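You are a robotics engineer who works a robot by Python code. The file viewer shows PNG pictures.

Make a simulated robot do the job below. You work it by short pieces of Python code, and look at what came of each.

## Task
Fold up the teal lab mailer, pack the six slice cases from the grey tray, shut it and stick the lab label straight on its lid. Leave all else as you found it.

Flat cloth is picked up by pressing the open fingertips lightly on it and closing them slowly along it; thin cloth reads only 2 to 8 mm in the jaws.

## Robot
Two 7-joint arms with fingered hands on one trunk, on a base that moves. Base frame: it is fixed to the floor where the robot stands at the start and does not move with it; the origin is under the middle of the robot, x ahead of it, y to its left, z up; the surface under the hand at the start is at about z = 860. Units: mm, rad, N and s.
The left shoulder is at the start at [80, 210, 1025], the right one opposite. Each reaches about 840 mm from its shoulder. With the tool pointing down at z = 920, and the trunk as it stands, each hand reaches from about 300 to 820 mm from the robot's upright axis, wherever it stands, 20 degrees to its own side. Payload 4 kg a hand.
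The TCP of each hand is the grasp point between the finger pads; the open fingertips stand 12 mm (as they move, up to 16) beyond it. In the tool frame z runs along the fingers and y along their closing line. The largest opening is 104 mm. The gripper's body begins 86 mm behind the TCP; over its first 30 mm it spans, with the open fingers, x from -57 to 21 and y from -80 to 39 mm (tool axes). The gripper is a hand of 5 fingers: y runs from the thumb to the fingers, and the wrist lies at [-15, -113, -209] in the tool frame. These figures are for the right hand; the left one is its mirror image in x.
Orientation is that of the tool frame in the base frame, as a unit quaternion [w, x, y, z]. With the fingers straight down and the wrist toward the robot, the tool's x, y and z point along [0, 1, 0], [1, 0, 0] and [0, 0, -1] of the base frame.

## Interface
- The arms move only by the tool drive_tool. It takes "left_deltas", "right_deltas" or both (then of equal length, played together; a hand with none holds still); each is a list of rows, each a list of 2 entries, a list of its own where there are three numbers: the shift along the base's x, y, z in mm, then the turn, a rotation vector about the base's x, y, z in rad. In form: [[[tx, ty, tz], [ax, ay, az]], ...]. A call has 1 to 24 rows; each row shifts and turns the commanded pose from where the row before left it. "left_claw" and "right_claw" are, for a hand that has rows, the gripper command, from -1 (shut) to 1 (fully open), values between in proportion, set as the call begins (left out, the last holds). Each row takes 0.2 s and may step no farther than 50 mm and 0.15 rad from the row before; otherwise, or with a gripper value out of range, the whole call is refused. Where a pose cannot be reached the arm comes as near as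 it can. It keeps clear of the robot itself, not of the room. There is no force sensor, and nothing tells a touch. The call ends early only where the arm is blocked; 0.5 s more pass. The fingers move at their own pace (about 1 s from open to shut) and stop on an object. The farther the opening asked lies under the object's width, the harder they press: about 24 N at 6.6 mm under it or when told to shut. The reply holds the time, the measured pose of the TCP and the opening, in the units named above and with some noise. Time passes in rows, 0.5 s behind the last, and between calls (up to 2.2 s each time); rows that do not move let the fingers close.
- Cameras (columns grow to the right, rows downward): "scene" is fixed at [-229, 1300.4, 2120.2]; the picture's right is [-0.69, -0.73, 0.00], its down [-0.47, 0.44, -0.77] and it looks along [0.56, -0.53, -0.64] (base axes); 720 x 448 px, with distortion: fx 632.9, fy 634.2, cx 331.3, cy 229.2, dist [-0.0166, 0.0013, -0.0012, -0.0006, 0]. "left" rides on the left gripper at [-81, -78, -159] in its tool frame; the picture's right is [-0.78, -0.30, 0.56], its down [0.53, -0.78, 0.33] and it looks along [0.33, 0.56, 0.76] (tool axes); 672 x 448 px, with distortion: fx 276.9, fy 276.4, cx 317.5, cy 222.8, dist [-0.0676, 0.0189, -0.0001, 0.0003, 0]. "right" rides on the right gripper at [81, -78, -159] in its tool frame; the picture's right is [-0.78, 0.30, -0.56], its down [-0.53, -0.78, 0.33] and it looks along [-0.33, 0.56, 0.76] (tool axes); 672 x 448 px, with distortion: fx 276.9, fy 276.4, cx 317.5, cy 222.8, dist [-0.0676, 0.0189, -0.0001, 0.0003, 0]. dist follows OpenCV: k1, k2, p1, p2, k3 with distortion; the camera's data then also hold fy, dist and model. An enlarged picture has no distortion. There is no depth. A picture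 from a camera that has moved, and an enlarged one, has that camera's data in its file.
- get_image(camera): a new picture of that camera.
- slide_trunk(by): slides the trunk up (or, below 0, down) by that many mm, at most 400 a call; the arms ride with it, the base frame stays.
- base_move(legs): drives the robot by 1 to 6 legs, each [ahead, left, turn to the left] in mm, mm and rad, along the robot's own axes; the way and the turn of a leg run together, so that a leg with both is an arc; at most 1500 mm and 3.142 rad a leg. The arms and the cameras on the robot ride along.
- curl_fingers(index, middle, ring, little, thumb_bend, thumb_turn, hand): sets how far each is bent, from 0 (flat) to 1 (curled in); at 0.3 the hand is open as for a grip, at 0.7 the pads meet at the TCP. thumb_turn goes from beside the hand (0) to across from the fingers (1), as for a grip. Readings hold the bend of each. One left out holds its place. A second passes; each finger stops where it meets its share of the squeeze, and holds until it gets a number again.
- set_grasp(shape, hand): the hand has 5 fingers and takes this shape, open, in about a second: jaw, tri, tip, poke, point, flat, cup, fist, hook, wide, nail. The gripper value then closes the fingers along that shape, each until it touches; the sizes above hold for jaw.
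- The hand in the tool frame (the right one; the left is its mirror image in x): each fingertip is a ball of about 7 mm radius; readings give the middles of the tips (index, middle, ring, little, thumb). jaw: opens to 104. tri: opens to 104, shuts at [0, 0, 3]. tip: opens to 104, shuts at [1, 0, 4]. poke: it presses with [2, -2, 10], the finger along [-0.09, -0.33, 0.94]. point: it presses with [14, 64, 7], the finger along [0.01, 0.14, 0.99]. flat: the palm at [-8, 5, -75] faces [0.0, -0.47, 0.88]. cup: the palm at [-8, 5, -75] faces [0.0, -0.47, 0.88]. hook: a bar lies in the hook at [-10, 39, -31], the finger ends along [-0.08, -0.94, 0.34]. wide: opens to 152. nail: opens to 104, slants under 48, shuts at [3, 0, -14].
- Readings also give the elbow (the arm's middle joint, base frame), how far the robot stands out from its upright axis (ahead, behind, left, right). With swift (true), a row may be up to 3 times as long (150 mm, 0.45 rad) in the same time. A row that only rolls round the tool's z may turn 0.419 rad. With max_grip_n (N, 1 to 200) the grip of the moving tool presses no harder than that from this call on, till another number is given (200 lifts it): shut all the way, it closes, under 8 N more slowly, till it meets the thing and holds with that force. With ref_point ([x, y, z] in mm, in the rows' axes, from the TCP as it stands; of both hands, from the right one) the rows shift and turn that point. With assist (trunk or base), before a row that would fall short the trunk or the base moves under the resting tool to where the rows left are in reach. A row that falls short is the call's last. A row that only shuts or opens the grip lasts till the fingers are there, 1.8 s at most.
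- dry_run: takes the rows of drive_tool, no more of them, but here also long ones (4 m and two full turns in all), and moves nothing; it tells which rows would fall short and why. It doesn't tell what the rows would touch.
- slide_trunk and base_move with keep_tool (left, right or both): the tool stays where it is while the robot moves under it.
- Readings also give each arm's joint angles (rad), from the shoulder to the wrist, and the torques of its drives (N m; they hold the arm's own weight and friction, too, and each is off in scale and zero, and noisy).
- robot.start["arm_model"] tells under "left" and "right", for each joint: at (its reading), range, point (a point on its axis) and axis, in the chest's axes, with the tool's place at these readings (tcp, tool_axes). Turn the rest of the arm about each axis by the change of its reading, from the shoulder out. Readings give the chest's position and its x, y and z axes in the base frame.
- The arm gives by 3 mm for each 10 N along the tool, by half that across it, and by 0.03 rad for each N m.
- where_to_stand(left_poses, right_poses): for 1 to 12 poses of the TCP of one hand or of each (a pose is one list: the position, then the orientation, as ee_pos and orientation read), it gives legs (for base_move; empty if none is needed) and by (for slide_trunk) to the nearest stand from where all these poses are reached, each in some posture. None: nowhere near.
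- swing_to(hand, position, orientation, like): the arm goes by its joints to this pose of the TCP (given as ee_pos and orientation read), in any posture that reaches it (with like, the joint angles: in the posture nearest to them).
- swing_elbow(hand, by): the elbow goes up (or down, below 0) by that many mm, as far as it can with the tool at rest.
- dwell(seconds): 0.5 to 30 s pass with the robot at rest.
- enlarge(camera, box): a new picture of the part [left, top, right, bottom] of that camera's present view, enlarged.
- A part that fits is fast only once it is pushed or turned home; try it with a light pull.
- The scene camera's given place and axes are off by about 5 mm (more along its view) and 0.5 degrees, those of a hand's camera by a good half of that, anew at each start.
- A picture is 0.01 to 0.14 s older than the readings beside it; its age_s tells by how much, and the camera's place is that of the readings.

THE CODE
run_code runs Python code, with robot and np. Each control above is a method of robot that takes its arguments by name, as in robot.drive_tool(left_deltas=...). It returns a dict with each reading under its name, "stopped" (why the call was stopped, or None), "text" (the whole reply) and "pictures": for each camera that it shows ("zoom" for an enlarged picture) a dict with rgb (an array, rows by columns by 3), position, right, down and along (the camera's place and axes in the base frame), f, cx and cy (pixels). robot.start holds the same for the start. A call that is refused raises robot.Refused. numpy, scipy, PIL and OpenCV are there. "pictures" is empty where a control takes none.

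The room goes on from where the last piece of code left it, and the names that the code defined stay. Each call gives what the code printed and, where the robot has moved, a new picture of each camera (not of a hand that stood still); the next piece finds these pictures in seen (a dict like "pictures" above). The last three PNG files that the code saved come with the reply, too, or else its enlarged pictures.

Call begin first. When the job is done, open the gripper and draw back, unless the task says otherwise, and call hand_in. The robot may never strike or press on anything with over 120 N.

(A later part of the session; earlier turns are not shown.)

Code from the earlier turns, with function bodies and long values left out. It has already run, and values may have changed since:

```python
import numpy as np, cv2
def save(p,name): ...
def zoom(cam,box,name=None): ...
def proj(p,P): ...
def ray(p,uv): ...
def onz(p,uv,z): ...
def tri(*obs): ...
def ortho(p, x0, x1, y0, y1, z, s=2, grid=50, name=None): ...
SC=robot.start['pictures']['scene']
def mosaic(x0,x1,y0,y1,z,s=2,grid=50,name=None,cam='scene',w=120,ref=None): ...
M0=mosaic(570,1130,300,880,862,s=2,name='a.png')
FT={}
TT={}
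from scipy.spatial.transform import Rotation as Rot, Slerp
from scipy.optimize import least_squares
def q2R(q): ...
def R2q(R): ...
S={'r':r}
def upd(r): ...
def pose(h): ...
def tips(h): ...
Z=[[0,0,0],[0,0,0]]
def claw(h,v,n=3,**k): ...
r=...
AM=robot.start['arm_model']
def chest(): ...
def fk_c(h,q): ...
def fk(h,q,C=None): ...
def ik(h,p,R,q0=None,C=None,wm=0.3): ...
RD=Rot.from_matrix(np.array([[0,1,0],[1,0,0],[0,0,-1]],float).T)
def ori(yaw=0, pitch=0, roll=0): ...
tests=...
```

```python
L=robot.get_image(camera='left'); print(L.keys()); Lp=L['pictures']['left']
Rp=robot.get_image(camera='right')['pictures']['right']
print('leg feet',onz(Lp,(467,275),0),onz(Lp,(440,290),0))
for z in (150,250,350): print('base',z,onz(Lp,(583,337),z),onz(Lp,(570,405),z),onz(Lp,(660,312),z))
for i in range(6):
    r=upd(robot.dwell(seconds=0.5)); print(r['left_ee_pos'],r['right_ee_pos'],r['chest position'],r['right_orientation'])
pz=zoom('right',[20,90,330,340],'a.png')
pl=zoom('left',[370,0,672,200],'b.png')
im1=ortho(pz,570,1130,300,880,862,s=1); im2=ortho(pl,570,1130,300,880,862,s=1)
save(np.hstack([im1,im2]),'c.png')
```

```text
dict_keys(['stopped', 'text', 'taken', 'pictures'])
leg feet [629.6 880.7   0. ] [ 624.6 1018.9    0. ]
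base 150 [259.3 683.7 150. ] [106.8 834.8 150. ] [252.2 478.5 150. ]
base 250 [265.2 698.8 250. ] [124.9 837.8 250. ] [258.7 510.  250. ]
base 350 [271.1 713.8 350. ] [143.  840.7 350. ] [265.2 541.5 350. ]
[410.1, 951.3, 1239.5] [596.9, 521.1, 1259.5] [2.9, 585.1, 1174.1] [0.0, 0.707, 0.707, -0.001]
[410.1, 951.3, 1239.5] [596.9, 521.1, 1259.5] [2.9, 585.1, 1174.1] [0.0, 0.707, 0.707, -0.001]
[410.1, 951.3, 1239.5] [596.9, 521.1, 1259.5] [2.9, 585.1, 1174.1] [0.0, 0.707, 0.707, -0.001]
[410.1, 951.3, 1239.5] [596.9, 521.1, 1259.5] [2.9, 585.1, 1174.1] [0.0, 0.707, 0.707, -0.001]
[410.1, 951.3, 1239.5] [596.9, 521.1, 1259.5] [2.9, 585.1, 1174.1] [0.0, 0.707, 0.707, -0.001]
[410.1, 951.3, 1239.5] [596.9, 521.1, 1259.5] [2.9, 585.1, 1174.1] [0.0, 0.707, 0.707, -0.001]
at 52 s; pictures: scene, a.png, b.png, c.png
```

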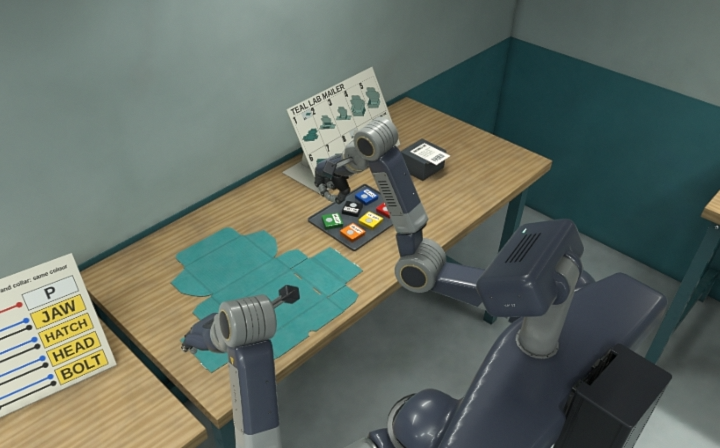

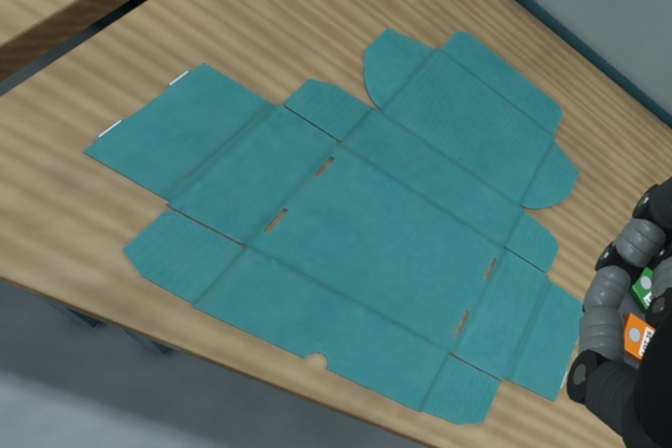

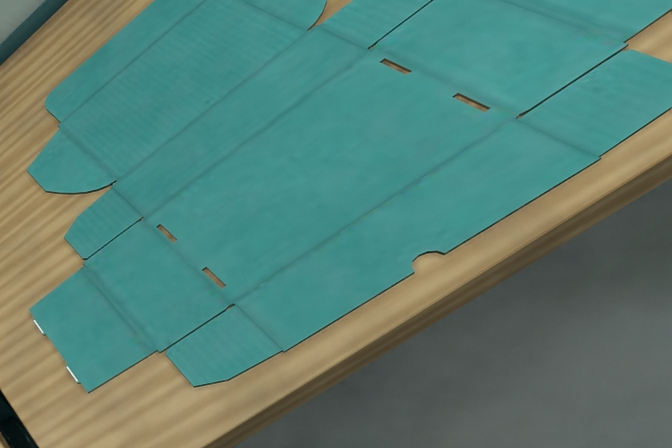

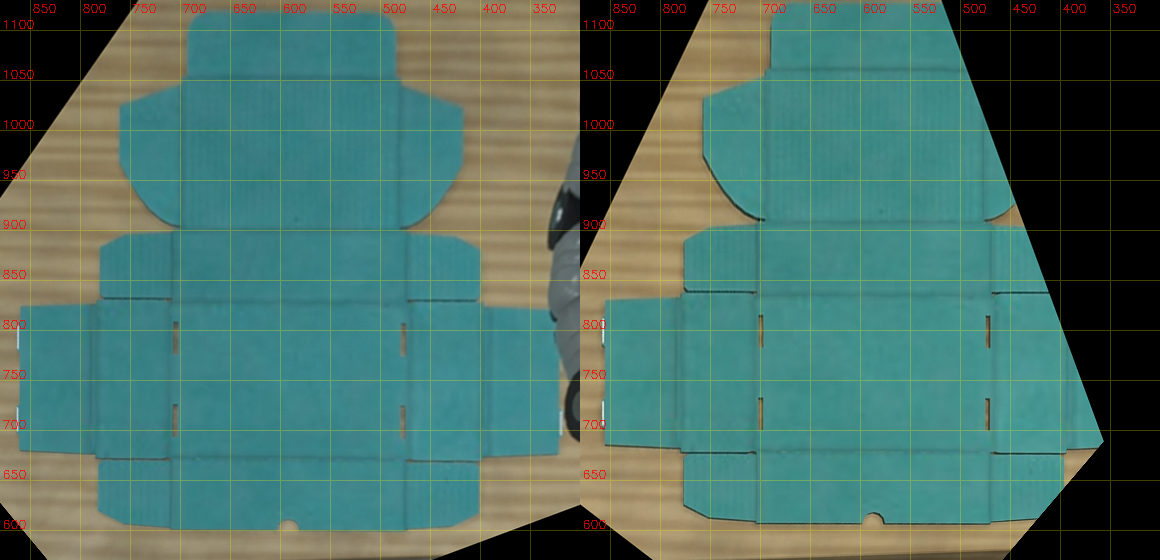

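```python
CMD={}
def sync(h=None):
    for k in ([h] if h else ['left','right']): CMD[k]=pose(k)
def interp(a,b,v,w):
    (p0,R0),(p1,R1)=a,b
    rv=(R1*R0.inv()).as_rotvec()
    n=max(1,int(np.ceil(max(np.linalg.norm(p1-p0)/v,np.linalg.norm(rv)/w)-1e-6)))
    return n
def lerp(a,b,n):
    (p0,R0),(p1,R1)=a,b; rv=(R1*R0.inv()).as_rotvec()
    return [(p0+(p1-p0)*i/n, Rot.from_rotvec(rv*i/n)*R0) for i in range(1,n+1)]
def play(seq,**kw):
    # seq: dict hand -> list of poses (one per row)
    n=max(len(s) for s in seq.values())
    seq={h:list(s)+[s[-1]]*(n-len(s)) for h,s in seq.items()}
    for i in range(0,n,24):
        args=dict(kw)
        for h,s in seq.items():
            cur=CMD[h]; rows=[]
            for p,R in s[i:i+24]:
                rows.append([[float(x) for x in p-cur[0]],[float(x) for x in (R*cur[1].inv()).as_rotvec()]]); cur=(p,R)
            args[h+'_deltas']=rows
        r=upd(robot.drive_tool(**args))
        if r.get('stopped'):
            for h in seq: sync(h)
            print(r['text'][-600:])
            raise RuntimeError('stopped')
        for h,s in seq.items(): CMD[h]=s[min(i+23,n-1)]
    return r
def norm_wp(h,w,prev):
    if isinstance(w,tuple) and isinstance(w[1],Rot): return (np.array(w[0],float),w[1])
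    return (np.array(w,float),prev[1])
def go(left=None,right=None,v=30,w=0.12,hold=0,**kw):
    # left/right: list of waypoints (p,R) or p
    W={h:x for h,x in (('left',left),('right',right)) if x is not None}
    m=max(len(x) for x in W.values()); seq={h:[] for h in W}; cur={h:CMD[h] for h in W}
    for i in range(m):
        tg={h:(norm_wp(h,W[h][i],cur[h]) if i<len(W[h]) else cur[h]) for h in W}
        n=max(interp(cur[h],tg[h],v,w) for h in W)
        for h in W: seq[h]+=lerp(cur[h],tg[h],n); cur[h]=tg[h]
    for h in W: seq[h]+=[seq[h][-1]]*hold
    return play(seq,**kw)
def err(h):
    p,R=pose(h); return p-CMD[h][0], np.degrees((R*CMD[h][1].inv()).as_rotvec())
def st(*hs):
    for h in hs or ('left','right'):
        e=err(h); print(h,'pos',pose(h)[0],'err',e[0],e[1],'w',S['r'][h+'_gripper_width'],'q',np.round(S['r'][h+'_joint angles'],1))
upd(robot.slide_trunk(by=100))
upd(robot.base_move(legs=[[250,0,0]])); print(S['r']['robot x, y, heading'],S['r']['chest position'])
sync()
go(left=[([720,780,1100],ori(0))],right=[([720,400,1100],ori(0))])
st()
```

```text
[253.2, 580.3, -0.008] [253.4, 583.8, 1274.5]
left pos [ 717.1  778.5 1099.8] err [-2.9 -1.5 -0.2] [-0.1  0.1 -0.1] w 103.8 q [ 1.   1.4 -1.3  2.1  1.  -1.5  1. ]
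right pos [ 720.3  400.7 1098.4] err [ 0.3  0.7 -1.6] [-0.1  0.1 -0.2] w 0.1 q [-0.9  1.1  1.1  2.  -0.8 -1.7 -0.7]
at 62 s; pictures: scene, right, left
```

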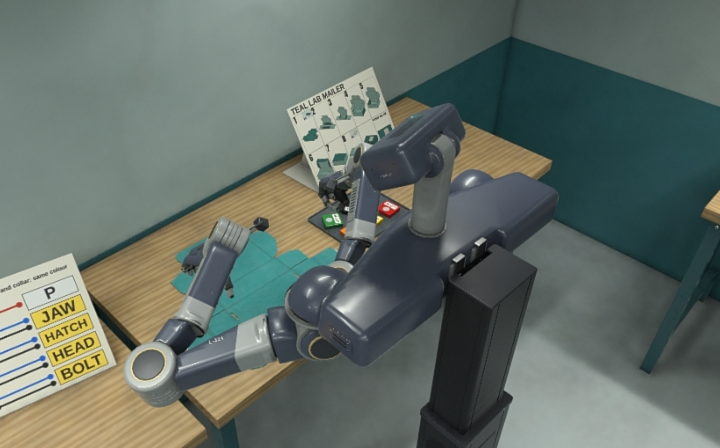

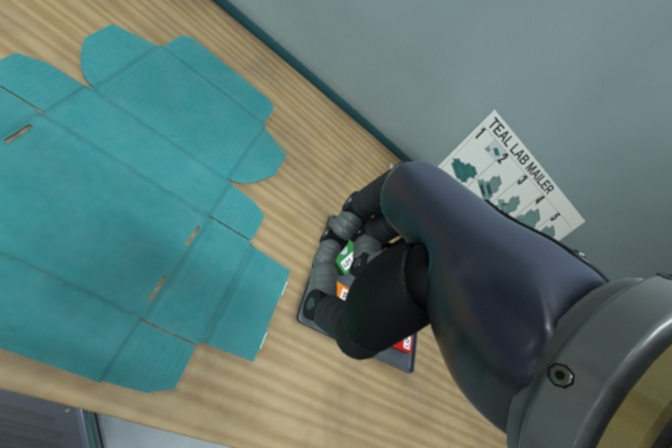

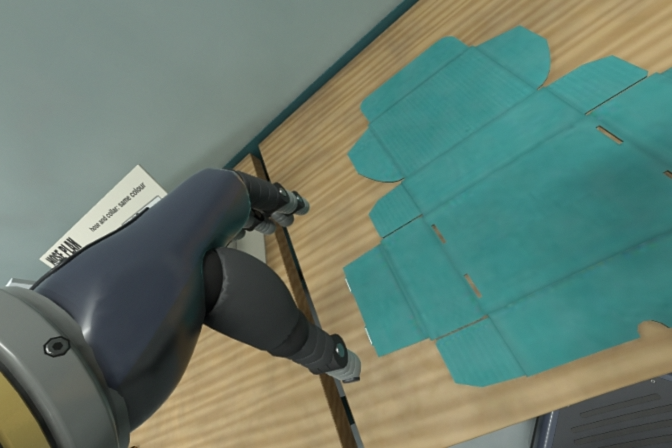

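```python
VIEWS=[]
def snap(h):
    upd(robot.dwell(seconds=0.5))
    p=robot.get_image(camera=h)['pictures'][h]; p=dict(p); p['pose']=pose(h); p['cam']=h; return p
vp=[(720,190,1100,0,0),(700,150,1000,0,0),(800,150,1000,0,0),(760,200,980,30,0),(800,200,1060,45,-10),(660,170,980,-25,0),(720,130,950,10,0),(800,170,1120,-15,-15),(720,190,1050,20,10)]
for x,dy,z,yaw,pit in vp:
    go(left=[([x,591+dy,z],ori(-yaw,pit))],right=[([x,591-dy,z],ori(yaw,pit))])
    for h in ('left','right'): VIEWS.append(snap(h))
    print(err('left'),err('right'))
ims=[cv2.resize(v['rgb'],(336,224)) for v in VIEWS]
save(np.vstack([np.hstack(ims[i*4:i*4+4]) for i in range(4)]),'a.png')
```

```text
(array([-2.5, -2.2, -1. ]), array([-0.1,  0.1, -0.1])) (array([ 0.5,  1.5, -0.5]), array([-0.1,  0.1, -0.2]))
(array([-2.3, -4. ,  2.4]), array([-0.1,  0.1, -0.1])) (array([ 0.7, -0.8,  0.6]), array([-0.1,  0.1, -0.2]))
(array([-1.5, -1.2,  1.3]), array([-0.1,  0.1, -0.1])) (array([ 0.2, -0.3,  1. ]), array([-0.1,  0.1, -0.2]))
(array([-3. , -2. ,  0.6]), array([ 0.1, -0.2,  0.3])) (array([-1.1,  0.2,  0.7]), array([-0.3,  0. ,  0.1]))
(array([-0.1, -1.2,  2.4]), array([-0.1,  0.1,  0.1])) (array([-3.3,  0.5,  1.5]), array([-0.1, -0. , -0.1]))
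(array([-2.5, -1.3,  0.6]), array([-0.2, -0.1,  0.1])) (array([-1. , -1.5, -1.9]), array([-0.1, -0.1,  0.3]))
(array([-0.8,  0. , -0.4]), array([-0.3, -0.2, -0.1])) (array([-0.6, -0.7, -0.5]), array([ 0.1,  0.1, -0.2]))
(array([-2.1,  0.2,  0.5]), array([ 0. ,  0.2, -0.3])) (array([ 1.5,  0.9, -1.7]), array([ 0.1,  0.2, -0.2]))
(array([-2. ,  0.1,  2.6]), array([ 0.,  0., -0.])) (array([-1.4,  0.6,  0.9]), array([-0.2,  0. , -0.1]))
at 94 s; pictures: scene, right, left, a.png
```

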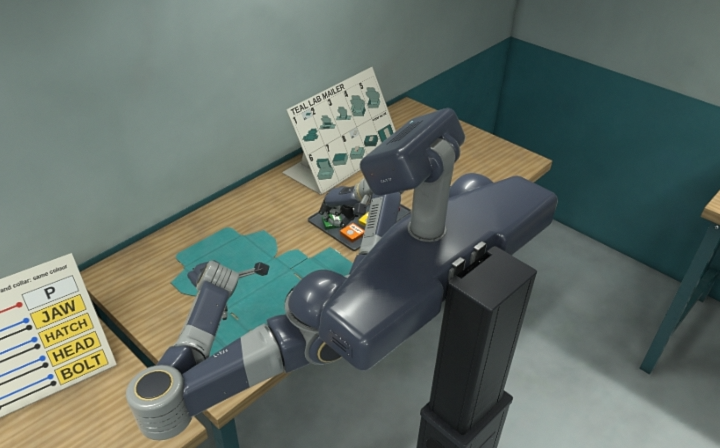

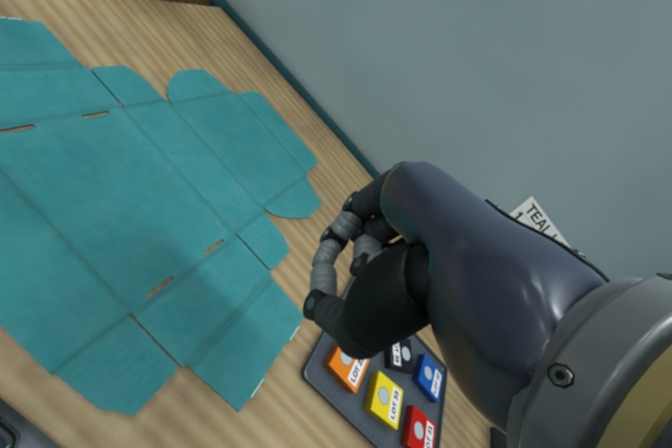

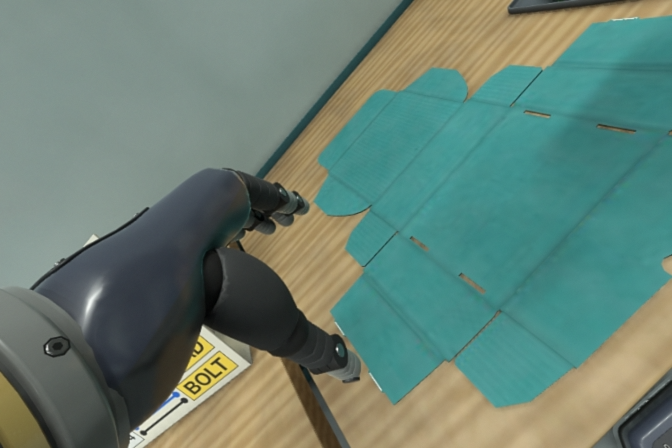

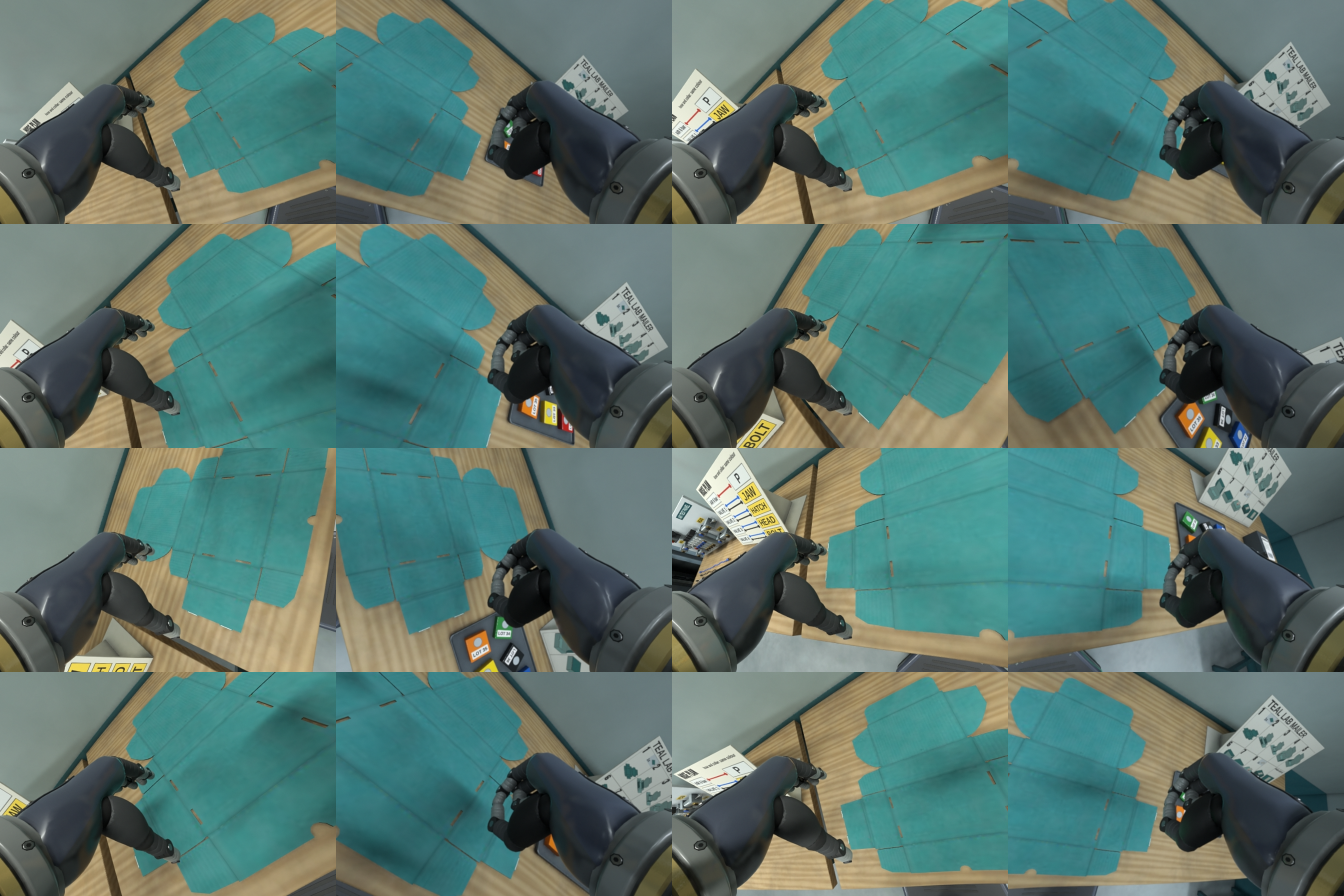

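```python
LM=[(356,693),(356,854),(802,694),(802,855),(50,633),(50,915),(1108,634),(1107,917),(578,1055),(204,1033),(951,1033),(206,519),(953,517),(243,241),(243,353),(917,241),(917,352),(366,190),(795,190),(199,930),(957,930),(200,622),(957,622),(355,480),(803,480),(385,65),(775,65)]
LMw=np.array([[1130-r/2,880-c/2,862] for c,r in LM])
def teal(im):
    f=im.astype(np.float32); return np.clip((f[...,1]-f[...,0])/(f[...,1]+f[...,0]+10),-0.1,0.3)
T0=teal(M0)
def patch(p,P,half,s=2):
    a=np.arange(half*s,-half*s-1,-1)/s
    X,Y=np.meshgrid(P[0]+a,P[1]+a,indexing='ij'); G=np.stack([X,Y,np.full_like(X,P[2])],-1)
    uv=proj(p,G).astype(np.float32); H,W=p['rgb'].shape[:2]
    if uv[...,0].min()<0 or uv[...,1].min()<0 or uv[...,0].max()>W-1 or uv[...,1].max()>H-1: return None
    if ((G-p['position'])@p['along']).min()<50: return None
    return cv2.remap(p['rgb'],uv[...,0],uv[...,1],cv2.INTER_CUBIC)
def match(p,j,Pg,half=20,search=14):
    c,r=LM[j]; t=T0[r-2*half:r+2*half+1,c-2*half:c+2*half+1]
    im=patch(p,Pg,half+search)
    if im is None: return None
    m=cv2.matchTemplate(teal(im),cv2.GaussianBlur(t,(0,0),1.5),cv2.TM_CCOEFF_NORMED)
    _,mx,_,(cx,cy)=cv2.minMaxLoc(m)
    if mx<0.8 or cx in(0,m.shape[1]-1) or cy in(0,m.shape[0]-1): return None
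    sub=lambda a,b,c:0.5*(a-c)/(a-2*b+c)
    dx=cx+sub(m[cy,cx-1],mx,m[cy,cx+1])-2*search; dy=cy+sub(m[cy-1,cx],mx,m[cy+1,cx])-2*search
    return proj(p,Pg+np.array([-dy/2,-dx/2,0])),mx
CAL={'left':np.zeros(6),'right':np.zeros(6),'scene':np.zeros(6)}
def cal(p,cam,c=None,dp=0):
    c=CAL[cam] if c is None else c
    A=np.array([p['right'],p['down'],p['along']],float).T
    A2=A@Rot.from_rotvec(c[3:]/1000).as_matrix()
    q=dict(p); q['position']=np.array(p['position'])+A@c[:3]+dp; q['right'],q['down'],q['along']=A2.T
    return q
def solve(G):
    obs=[]
    for i,v in enumerate(VIEWS):
        p=cal(v,v['cam'])
        for j in range(len(LM)):
            m=match(p,j,G[j],search=SE)
            if m: obs.append((i,j,m[0]))
    uvs=proj(SC,LMw)
    n=len(LM); nv=len(VIEWS)
    by={i:[(j,uv) for ii,j,uv in obs if ii==i] for i in range(nv)}
    def unpack(x):
        P=np.c_[x[19:19+2*n].reshape(n,2),np.full(n,x[18])]; return x[:6],x[6:12],x[12:18],P,x[19+2*n:].reshape(nv,6)
    def f(x):
        cl,cr,cs,P,D=unpack(x); res=[]
        for i,v in enumerate(VIEWS):
            if not by[i]: continue
            p=cal(v,v['cam'],(cl if v['cam']=='left' else cr)+np.r_[0,0,0,D[i,3:]],D[i,:3])
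            res.append(((proj(p,P[[j for j,_ in by[i]]])-np.array([u for _,u in by[i]]))/0.5).ravel())
        res.append(((proj(cal(SC,'scene',cs),P)-uvs)/0.25).ravel())
        res+= [cl/[3,3,3,5,5,5],cr/[3,3,3,5,5,5],cs/[5,5,8,9,9,9],(D/[1.2,1.2,1.2,1.5,1.5,1.5]).ravel()]
        return np.concatenate(res)
    x0=np.r_[CAL['left'],CAL['right'],CAL['scene'],G[0,2],G[:,:2].ravel(),np.zeros(nv*6)]
    s=least_squares(f,x0,loss='soft_l1',max_nfev=40)
    cl,cr,cs,P,D=unpack(s.x); CAL.update(left=cl,right=cr,scene=cs)
    print(len(obs),'rms',np.sqrt(np.mean(s.fun**2)),'z',P[0,2],CAL,D.std(0))
    return P
SE=16; G=solve(LMw+[6,0,0]); SE=6; G=solve(G)
print(np.c_[G,G-LMw])
```

```text
249 rms 1.7475775435981498 z 865.7226582252968 {'left': array([ 2.2, -0.9,  2.8, -2.7,  4.2,  5.1]), 'right': array([ 1.5,  0.8,  5.5, -1.7,  1.7, -1. ]), 'scene': array([ 5.4, -8. , -8.1, -0.6, -3.3,  4.8])} [0.6 0.6 0.3 0.4 0.3 0.9]
268 rms 0.48429707449833703 z 865.7249254019886 {'left': array([ 2. , -0.6,  3.1, -2.3,  5.1,  4.6]), 'right': array([ 1.6,  1. ,  5.6, -1.2,  1.4, -0.9]), 'scene': array([ 4.5, -6.9, -7.7,  0. , -2.8,  4.3])} [0.6 0.6 0.3 0.3 0.3 0.8]
[[ 789.5  700.3  865.7    6.    -1.7    3.7]
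 [ 708.5  700.4  865.7    5.5   -1.6    3.7]
 [ 788.2  476.3  865.7    5.2   -2.7    3.7]
 [ 707.2  476.5  865.7    4.7   -2.5    3.7]
 [ 820.5  853.9  865.7    7.    -1.1    3.7]
 [ 678.2  854.3  865.7    5.7   -0.7    3.7]
 [ 817.8  322.7  865.7    4.8   -3.3    3.7]
 [ 675.4  323.2  865.7    3.9   -3.3    3.7]
 [ 606.8  589.   865.7    4.3   -2.     3.7]
 [ 618.4  776.9  865.7    4.9   -1.1    3.7]
 [ 617.2  401.7  865.7    3.7   -2.8    3.7]
 [ 878.3  775.1  865.7    7.8   -1.9    3.7]
 [ 877.4  400.5  865.7    5.9   -3.     3.7]
 [1018.5  756.1  865.7    9.    -2.4    3.7]
 [ 961.8  756.2  865.7    8.3   -2.3    3.7]
 [1016.8  418.4  865.7    7.3   -3.1    3.7]
 [ 961.   418.5  865.7    7.    -3.     3.7]
 [1043.8  694.2  865.7    8.8   -2.8    3.7]
 [1042.5  479.3  865.7    7.5   -3.2    3.7]
 [ 670.6  779.   865.7    5.6   -1.5    3.7]
 [ 669.1  398.7  865.7    4.1   -2.8    3.7]
 [ 826.2  778.1  865.7    7.2   -1.9    3.7]
 [ 824.4  398.6  865.7    5.4   -2.9    3.7]
 [ 897.7  699.2  865.7    7.7   -3.3    3.7]
 [ 896.4  475.3  865.7    6.4   -3.2    3.7]
 [1106.6  684.9  865.7    9.1   -2.6    3.7]
 [1105.9  489.7  865.7    8.4   -2.8    3.7]]
at 94 s; pictures: none, as the robot has not moved
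```

```python
def pic(h): 
    p=cal(robot.get_image(camera=h)['pictures'][h],h); return p
def zc(cam,box,name=None): return cal(zoom(cam,box,name),cam)
def zat(cam,P,w=120,name=None):
    p=pic(cam); u,v=proj(p,np.array(P,float)); H,W=p['rgb'].shape[:2]; h=w*H/W
    u=np.clip(u,w/2,W-w/2); v=np.clip(v,h/2,H-h/2)
    return zc(cam,[u-w/2,v-h/2,u+w/2,v+h/2],name)
upd(robot.set_grasp(shape='poke',hand='left')); print(S['r']['left_fingertips'],S['r']['left_bend'])
claw('right',-0.3,2)
go(left=[([780,700,1000],ori(-90,35))],right=[([700,560,1086],ori(0))],hold=2)
st(); print(S['r']['right_fingertips'])
T=tips('right')
p=zat('left',pose('right')[0]+[0,0,40],150)
im=p['rgb'].copy()
for t in T[[0,4]]:
    u=proj(p,t); cv2.circle(im,(int(u[0]),int(u[1])),3,(255,0,0),-1)
P0=pose('right')[0]
for dz in (0,10,20):
    a=proj(p,P0+[-60,0,dz]); b=proj(p,P0+[60,0,dz]); cv2.line(im,tuple(a.astype(int)),tuple(b.astype(int)),(255,255,0),1)
save(im,'a.png')
```

```text
[[-0.8, 6.2, 4.9], [9.2, -4.7, -42.1], [24.8, -7.1, -52.2], [37.9, -9.1, -56.4], [-10.3, 1.1, -39.2]] [0.68, 0.9, 0.93, 0.92, 1.0, 0.96]
left pos [ 778.4  698.5 1001.5] err [-1.6 -1.5  1.5] [ 0.2  0.2 -0.1] w 0.1 q [ 0.8  1.1 -1.4  1.   2.3 -1.3 -1.6]
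right pos [ 699.9  561.4 1086.4] err [-0.1  1.4  0.4] [-0.2 -0.2 -0.2] w 36.4 q [-1.4  1.   1.   1.9 -1.  -1.6 -0.2]
[[1.3, 24.2, -14.1], [-9.2, -4.3, -47.1], [-24.8, -7.0, -56.5], [-36.1, -9.7, -60.3], [2.1, -26.3, -15.3]]
at 103 s; pictures: scene, right, left, a.png
```

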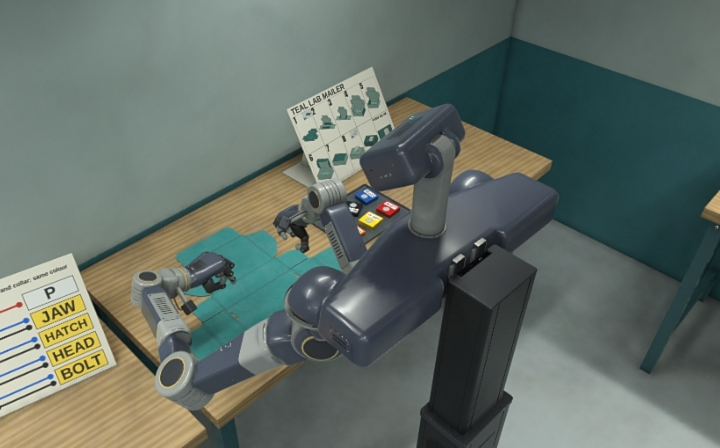

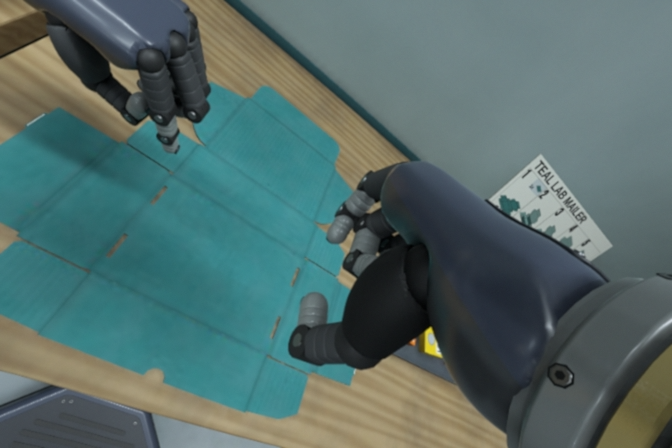

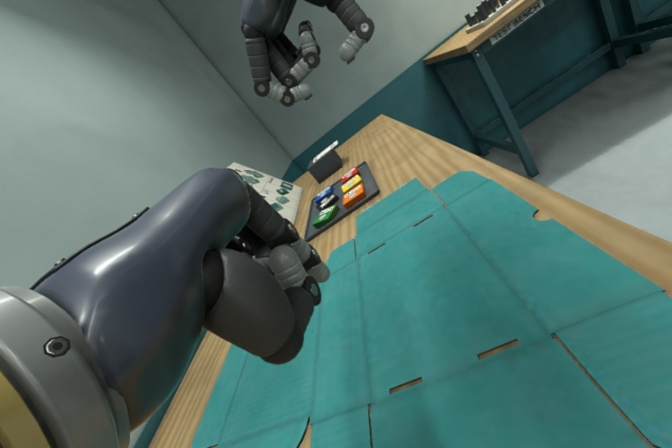

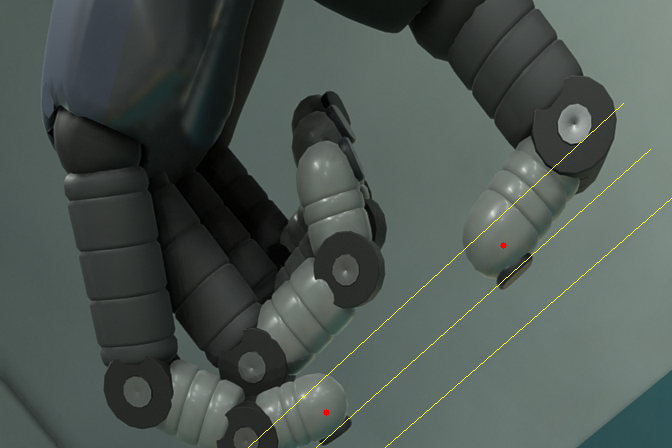

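```python
def plane(p,O,ex,ey,w,h,s=3,grid=10,name=None,lab=None):
    # view of plane: O centre, ex to the right, ey up
    O,ex,ey=[np.array(a,float) for a in (O,ex,ey)]
    a=np.arange(-w/2,w/2,1/s); b=np.arange(h/2,-h/2,-1/s)
    A,B=np.meshgrid(a,b); P=O+A[...,None]*ex+B[...,None]*ey
    uv=proj(p,P).astype(np.float32); uv[((P-p['position'])@p['along'])<10]=-10
    im=cv2.remap(p['rgb'],uv[...,0],uv[...,1],cv2.INTER_CUBIC)
    if grid:
        ov=im.copy(); a0=O@ex; b0=O@ey
        for t in np.arange(np.ceil((a0-w/2)/grid)*grid,a0+w/2,grid):
            c=int(round((t-a0+w/2)*s)); cv2.line(ov,(c,0),(c,im.shape[0]),(255,255,0),1)
            if t%(2*grid)==0: cv2.putText(im,'%d'%abs(t),(c+1,10),0,0.35,(255,0,0),1)
        for t in np.arange(np.ceil((b0-h/2)/grid)*grid,b0+h/2,grid):
            c=int(round((h/2-(t-b0))*s)); cv2.line(ov,(0,c),(im.shape[1],c),(255,255,0),1)
            if t%(2*grid)==0: cv2.putText(im,'%d'%abs(t),(1,c-1),0,0.35,(255,0,0),1)
        im=cv2.addWeighted(im,0.82,ov,0.18,0)
    if name: save(im,name)
    return im
p=zat('left',P0+[0,0,45],200)
plane(p,P0+[0,0,50],[1,0,0],[0,0,1],160,120,s=4,name='a.png')
go(right=[([640,480,1000],ori(0))])
go(left=[([740,660,920],ori(-90))])
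go(left=[[740,660,886]],v=15)
for z in range(884,869,-2):
    go(left=[[740,660,z]],v=5)
    r=S['r']; print(z,'meas',r['left_ee_pos'],'tip',r['left_fingertips'][0],'tipz %.1f'%tips('left')[0][2],r['left_joint torques'])
```

```text
884 meas [737.1, 658.4, 886.6] tip [-3.1, 1.1, 3.0] tipz 883.6 [-0.24, 11.84, 5.35, 1.52, 0.56, 0.38, 0.07]
882 meas [738.1, 657.8, 884.3] tip [-3.1, 1.1, 3.0] tipz 881.3 [-0.53, 11.69, 5.48, 1.43, 0.63, 0.3, 0.01]
880 meas [738.6, 658.3, 881.3] tip [-3.1, 1.1, 3.0] tipz 878.3 [0.26, 12.21, 5.11, 2.12, 0.5, 0.44, 0.1]
878 meas [739.3, 659.3, 880.0] tip [-3.1, 1.1, 3.0] tipz 877.0 [-0.04, 11.95, 5.59, 1.4, 0.47, 0.42, 0.02]
876 meas [738.6, 659.0, 878.6] tip [-3.1, 1.1, 3.0] tipz 875.6 [0.19, 11.83, 5.26, 1.57, 0.5, 0.38, 0.05]
874 meas [737.4, 658.9, 876.3] tip [-3.1, 1.1, 3.0] tipz 873.3 [0.31, 12.24, 4.92, 2.08, 0.45, 0.48, 0.11]
872 meas [738.3, 659.7, 874.8] tip [-2.6, 0.0, 3.2] tipz 871.6 [0.15, 12.72, 5.2, 2.08, 0.45, 0.35, 0.09]
870 meas [738.7, 658.7, 872.9] tip [-2.3, -0.1, 2.9] tipz 870.0 [0.28, 12.09, 4.26, 1.52, 0.22, 0.26, 0.11]
at 112 s; pictures: scene, right, left, a.png
```

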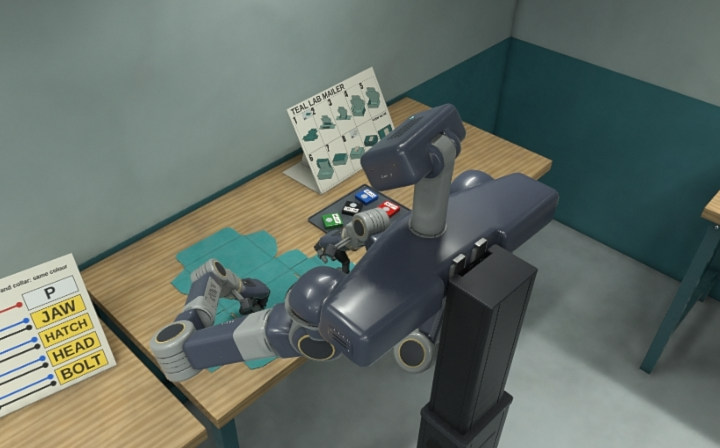

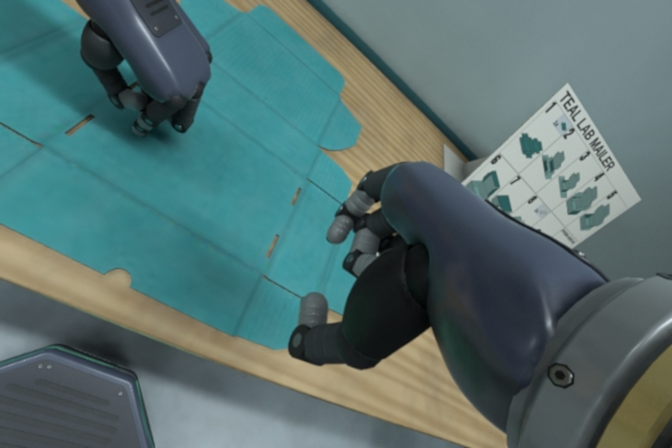

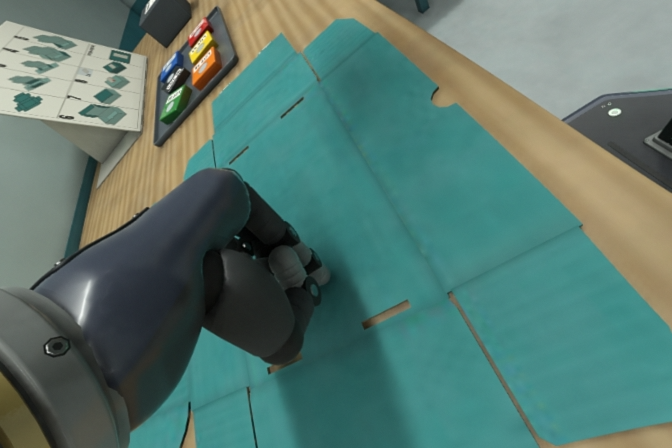

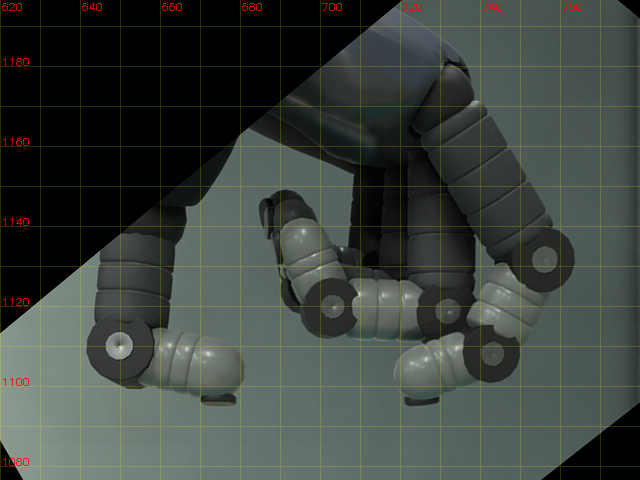

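```python
def jac(h):
    q=np.array(S['r'][h+'_joint angles']); p0,R0,_=fk(h,q); J=np.zeros((6,7))
    for i in range(7):
        d=q.copy(); d[i]+=1e-4; p,R,_=fk(h,d); J[:3,i]=(p-p0)/1e-4/1000; J[3:,i]=Rot.from_matrix(R@R0.T).as_rotvec()/1e-4
    return J
TQ={}
def tare(h): TQ[h]=np.array(S['r'][h+'_joint torques'])
def force(h):
    # force the hand exerts (N), rough
    J=jac(h)[:3]; d=np.array(S['r'][h+'_joint torques'])-TQ[h]; w=1/np.array([.3,.35,.25,.3,.08,.08,.05])
    return np.linalg.lstsq(J.T*w[:,None],d*w,rcond=None)[0]
def ft(h,i): return np.array(S['r'][h+'_fingertips'][i],float)
def at(P,R,off): return (np.array(P,float)-R.apply(off),R)
go(left=[[740,660,867]],v=5); print(tips('left')[0],ft('left',0))
Rn=ori(0,4); th=ft('right',4); print(th,ft('right',0))
go(right=[at([585,540,900],Rn,th)])
go(right=[at([585,540,878],Rn,th)],v=10); tare('right')
for z in (876,874,872,870,868):
    go(right=[at([585,540,z],Rn,th)],v=5); print(z,tips('right')[4],tips('right')[0],ft('right',4),ft('right',0),force('right'))
zat('left',[595,540,868],80,'a.png'); zat('right',[595,540,868],150,'b.png')
```

```text
[737.  660.2 870.8] [-2.4 -1.6  1.8]
[  2.1 -26.3 -15.3] [  1.3  24.2 -14.1]
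876 [584.9 540.3 876.5] [635.4 539.4 878.8] [  2.1 -26.3 -15.3] [  1.3  24.2 -14.1] [ 0.8  0.2 -0.8]
874 [585.9 539.9 874. ] [636.4 538.9 876.3] [  2.1 -26.3 -15.3] [  1.3  24.2 -14.1] [ 0.6 -0.1 -0.5]
872 [585.4 541.4 872. ] [635.9 540.4 874.2] [  2.1 -26.3 -15.3] [  1.3  24.2 -14.1] [ 0.3  0.  -1. ]
870 [585.9 541.2 870.9] [636.4 540.3 873.2] [  2.1 -26.3 -15.3] [  1.3  24.2 -14.1] [ 0.2  0.1 -1.1]
868 [585.7 539.9 869.4] [636.2 539.  871.7] [  2.1 -26.3 -15.3] [  1.3  24.2 -14.1] [-0.8 -0.4  0.6]
at 120 s; pictures: scene, right, a.png, b.png
```

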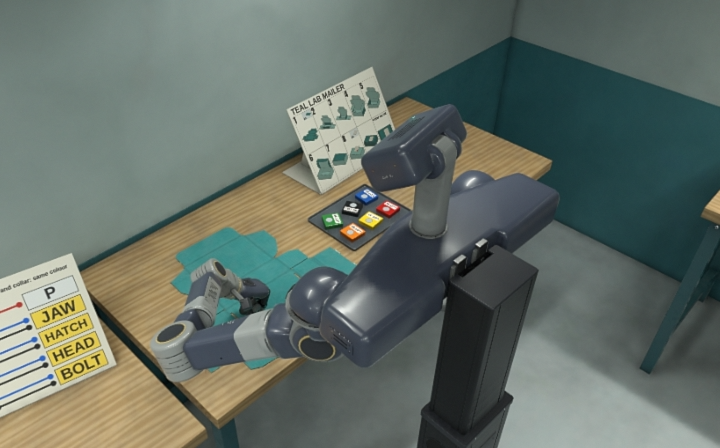

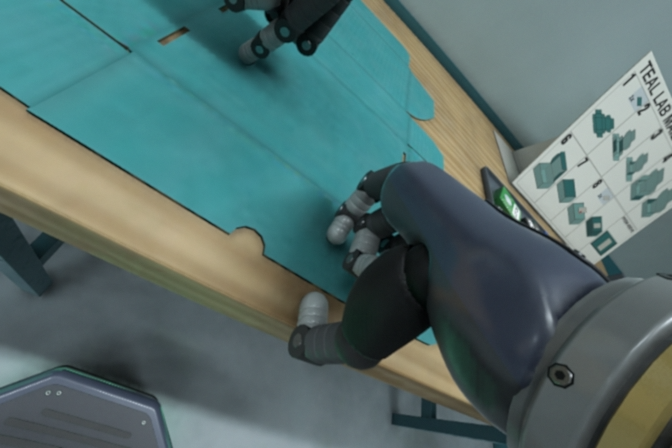

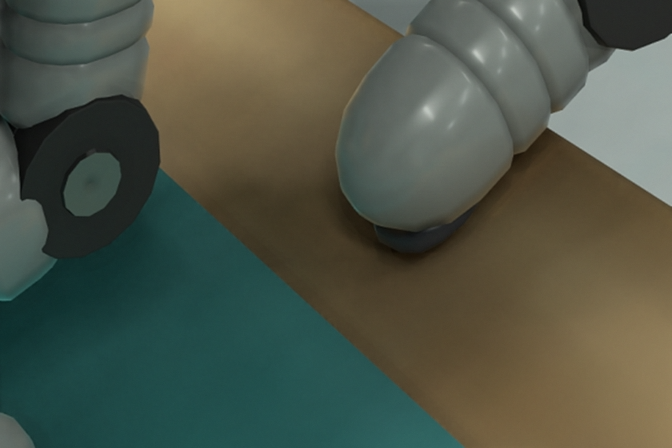

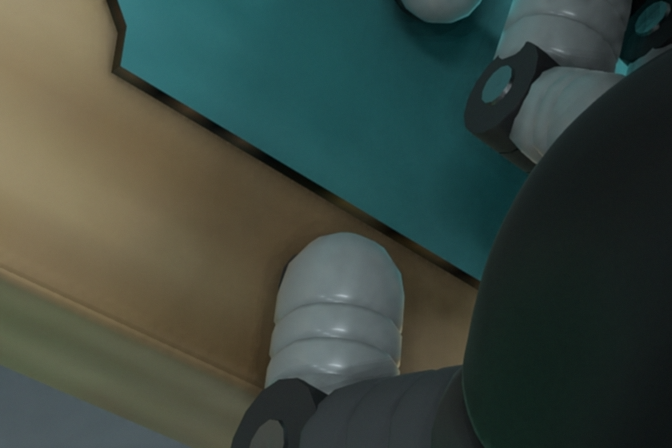

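```python
go(right=[at([585,540,867],Rn,th)],v=5); print(tips('right')[4],ft('right',4),force('right'))
ims=[]
for x,z in ((594,867),(597,867),(600,867),(601,872),(602,878)):
    go(right=[at([x,540,z],Rn,th)],v=2); print(x,z,tips('right')[4],ft('right',4),force('right'))
    ims.append(cv2.resize(zat('left',[600,540,870],80)['rgb'],(448,299)))
ims.append(cv2.resize(zat('right',[600,540,870],120)['rgb'],(448,299)))
save(np.vstack([np.hstack(ims[:3]),np.hstack(ims[3:])]),'a.png')
```

```text
[586.8 539.5 868.5] [  2.1 -26.3 -15.3] [-0.6 -1.1 -1.6]
594 867 [594.1 538.7 868.8] [  0.8 -26.5 -15.1] [ 0.4 -0.4 -1.7]
597 867 [596.8 540.5 869.1] [  1.  -26.9 -15.4] [ 1.4  0.5 -1.8]
600 867 [599.5 539.1 868.5] [  1.  -26.9 -15.4] [ 2.4  0.8 -2.2]
601 872 [601.1 540.9 872.7] [  1.9 -26.4 -15.5] [-0.7 -0.1  0.3]
602 878 [601.5 541.6 878.6] [  1.9 -26.4 -15.5] [-0.3  0.3  0.3]
at 127 s; pictures: scene, right, a.png
```

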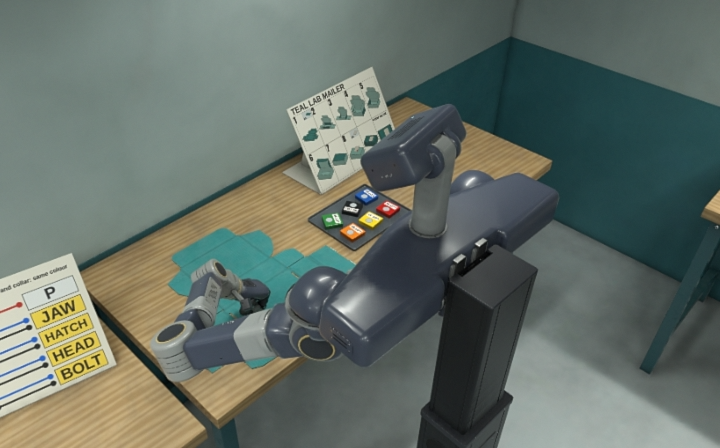

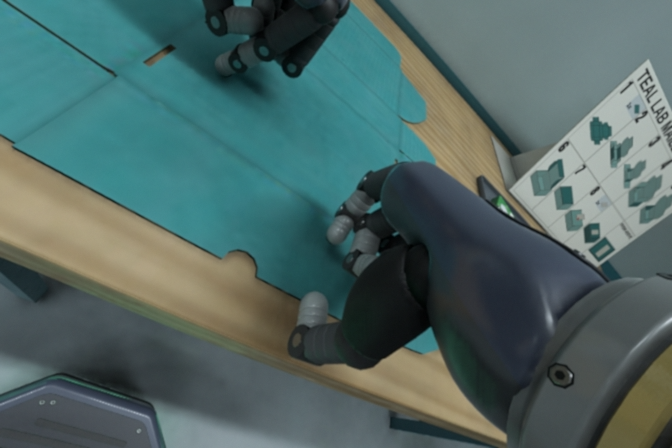

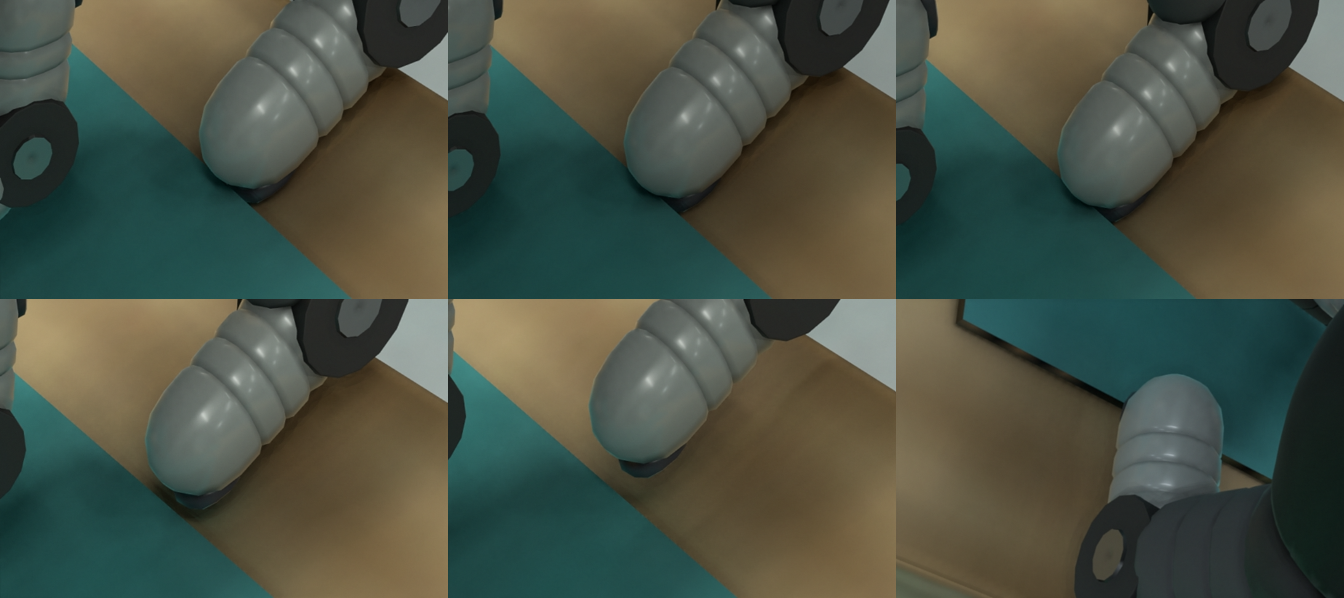

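```python
go(left=[[740,660,900],([760,760,1000],ori(-30))],right=[CMD['right'][0]+[0,0,30],([760,420,1000],ori(30))],hold=1)
pl=zc('left',[330,0,672,440]); pr=zc('right',[0,0,340,440])
a=mosaic(590,900,560,880,865,s=3,cam='left',w=230,grid=20,ref=pic('left')) if False else None
def mos(cam,x0,x1,y0,y1,z,s=2,grid=20,name=None,w=230):
    global zoom
    z0=zoom
    zoom=lambda c,b,n=None: cal(z0(c,b,n),c)
    try: return mosaic(x0,x1,y0,y1,z,s=s,grid=grid,name=name,cam=cam,w=w,ref=pic(cam))
    finally: zoom=z0
mos('left',590,920,560,880,865,s=3,name='a.png'); mos('right',590,920,300,620,865,s=3,name='b.png')
```

```text
at 130 s; pictures: scene, right, left, a.png, b.png
```

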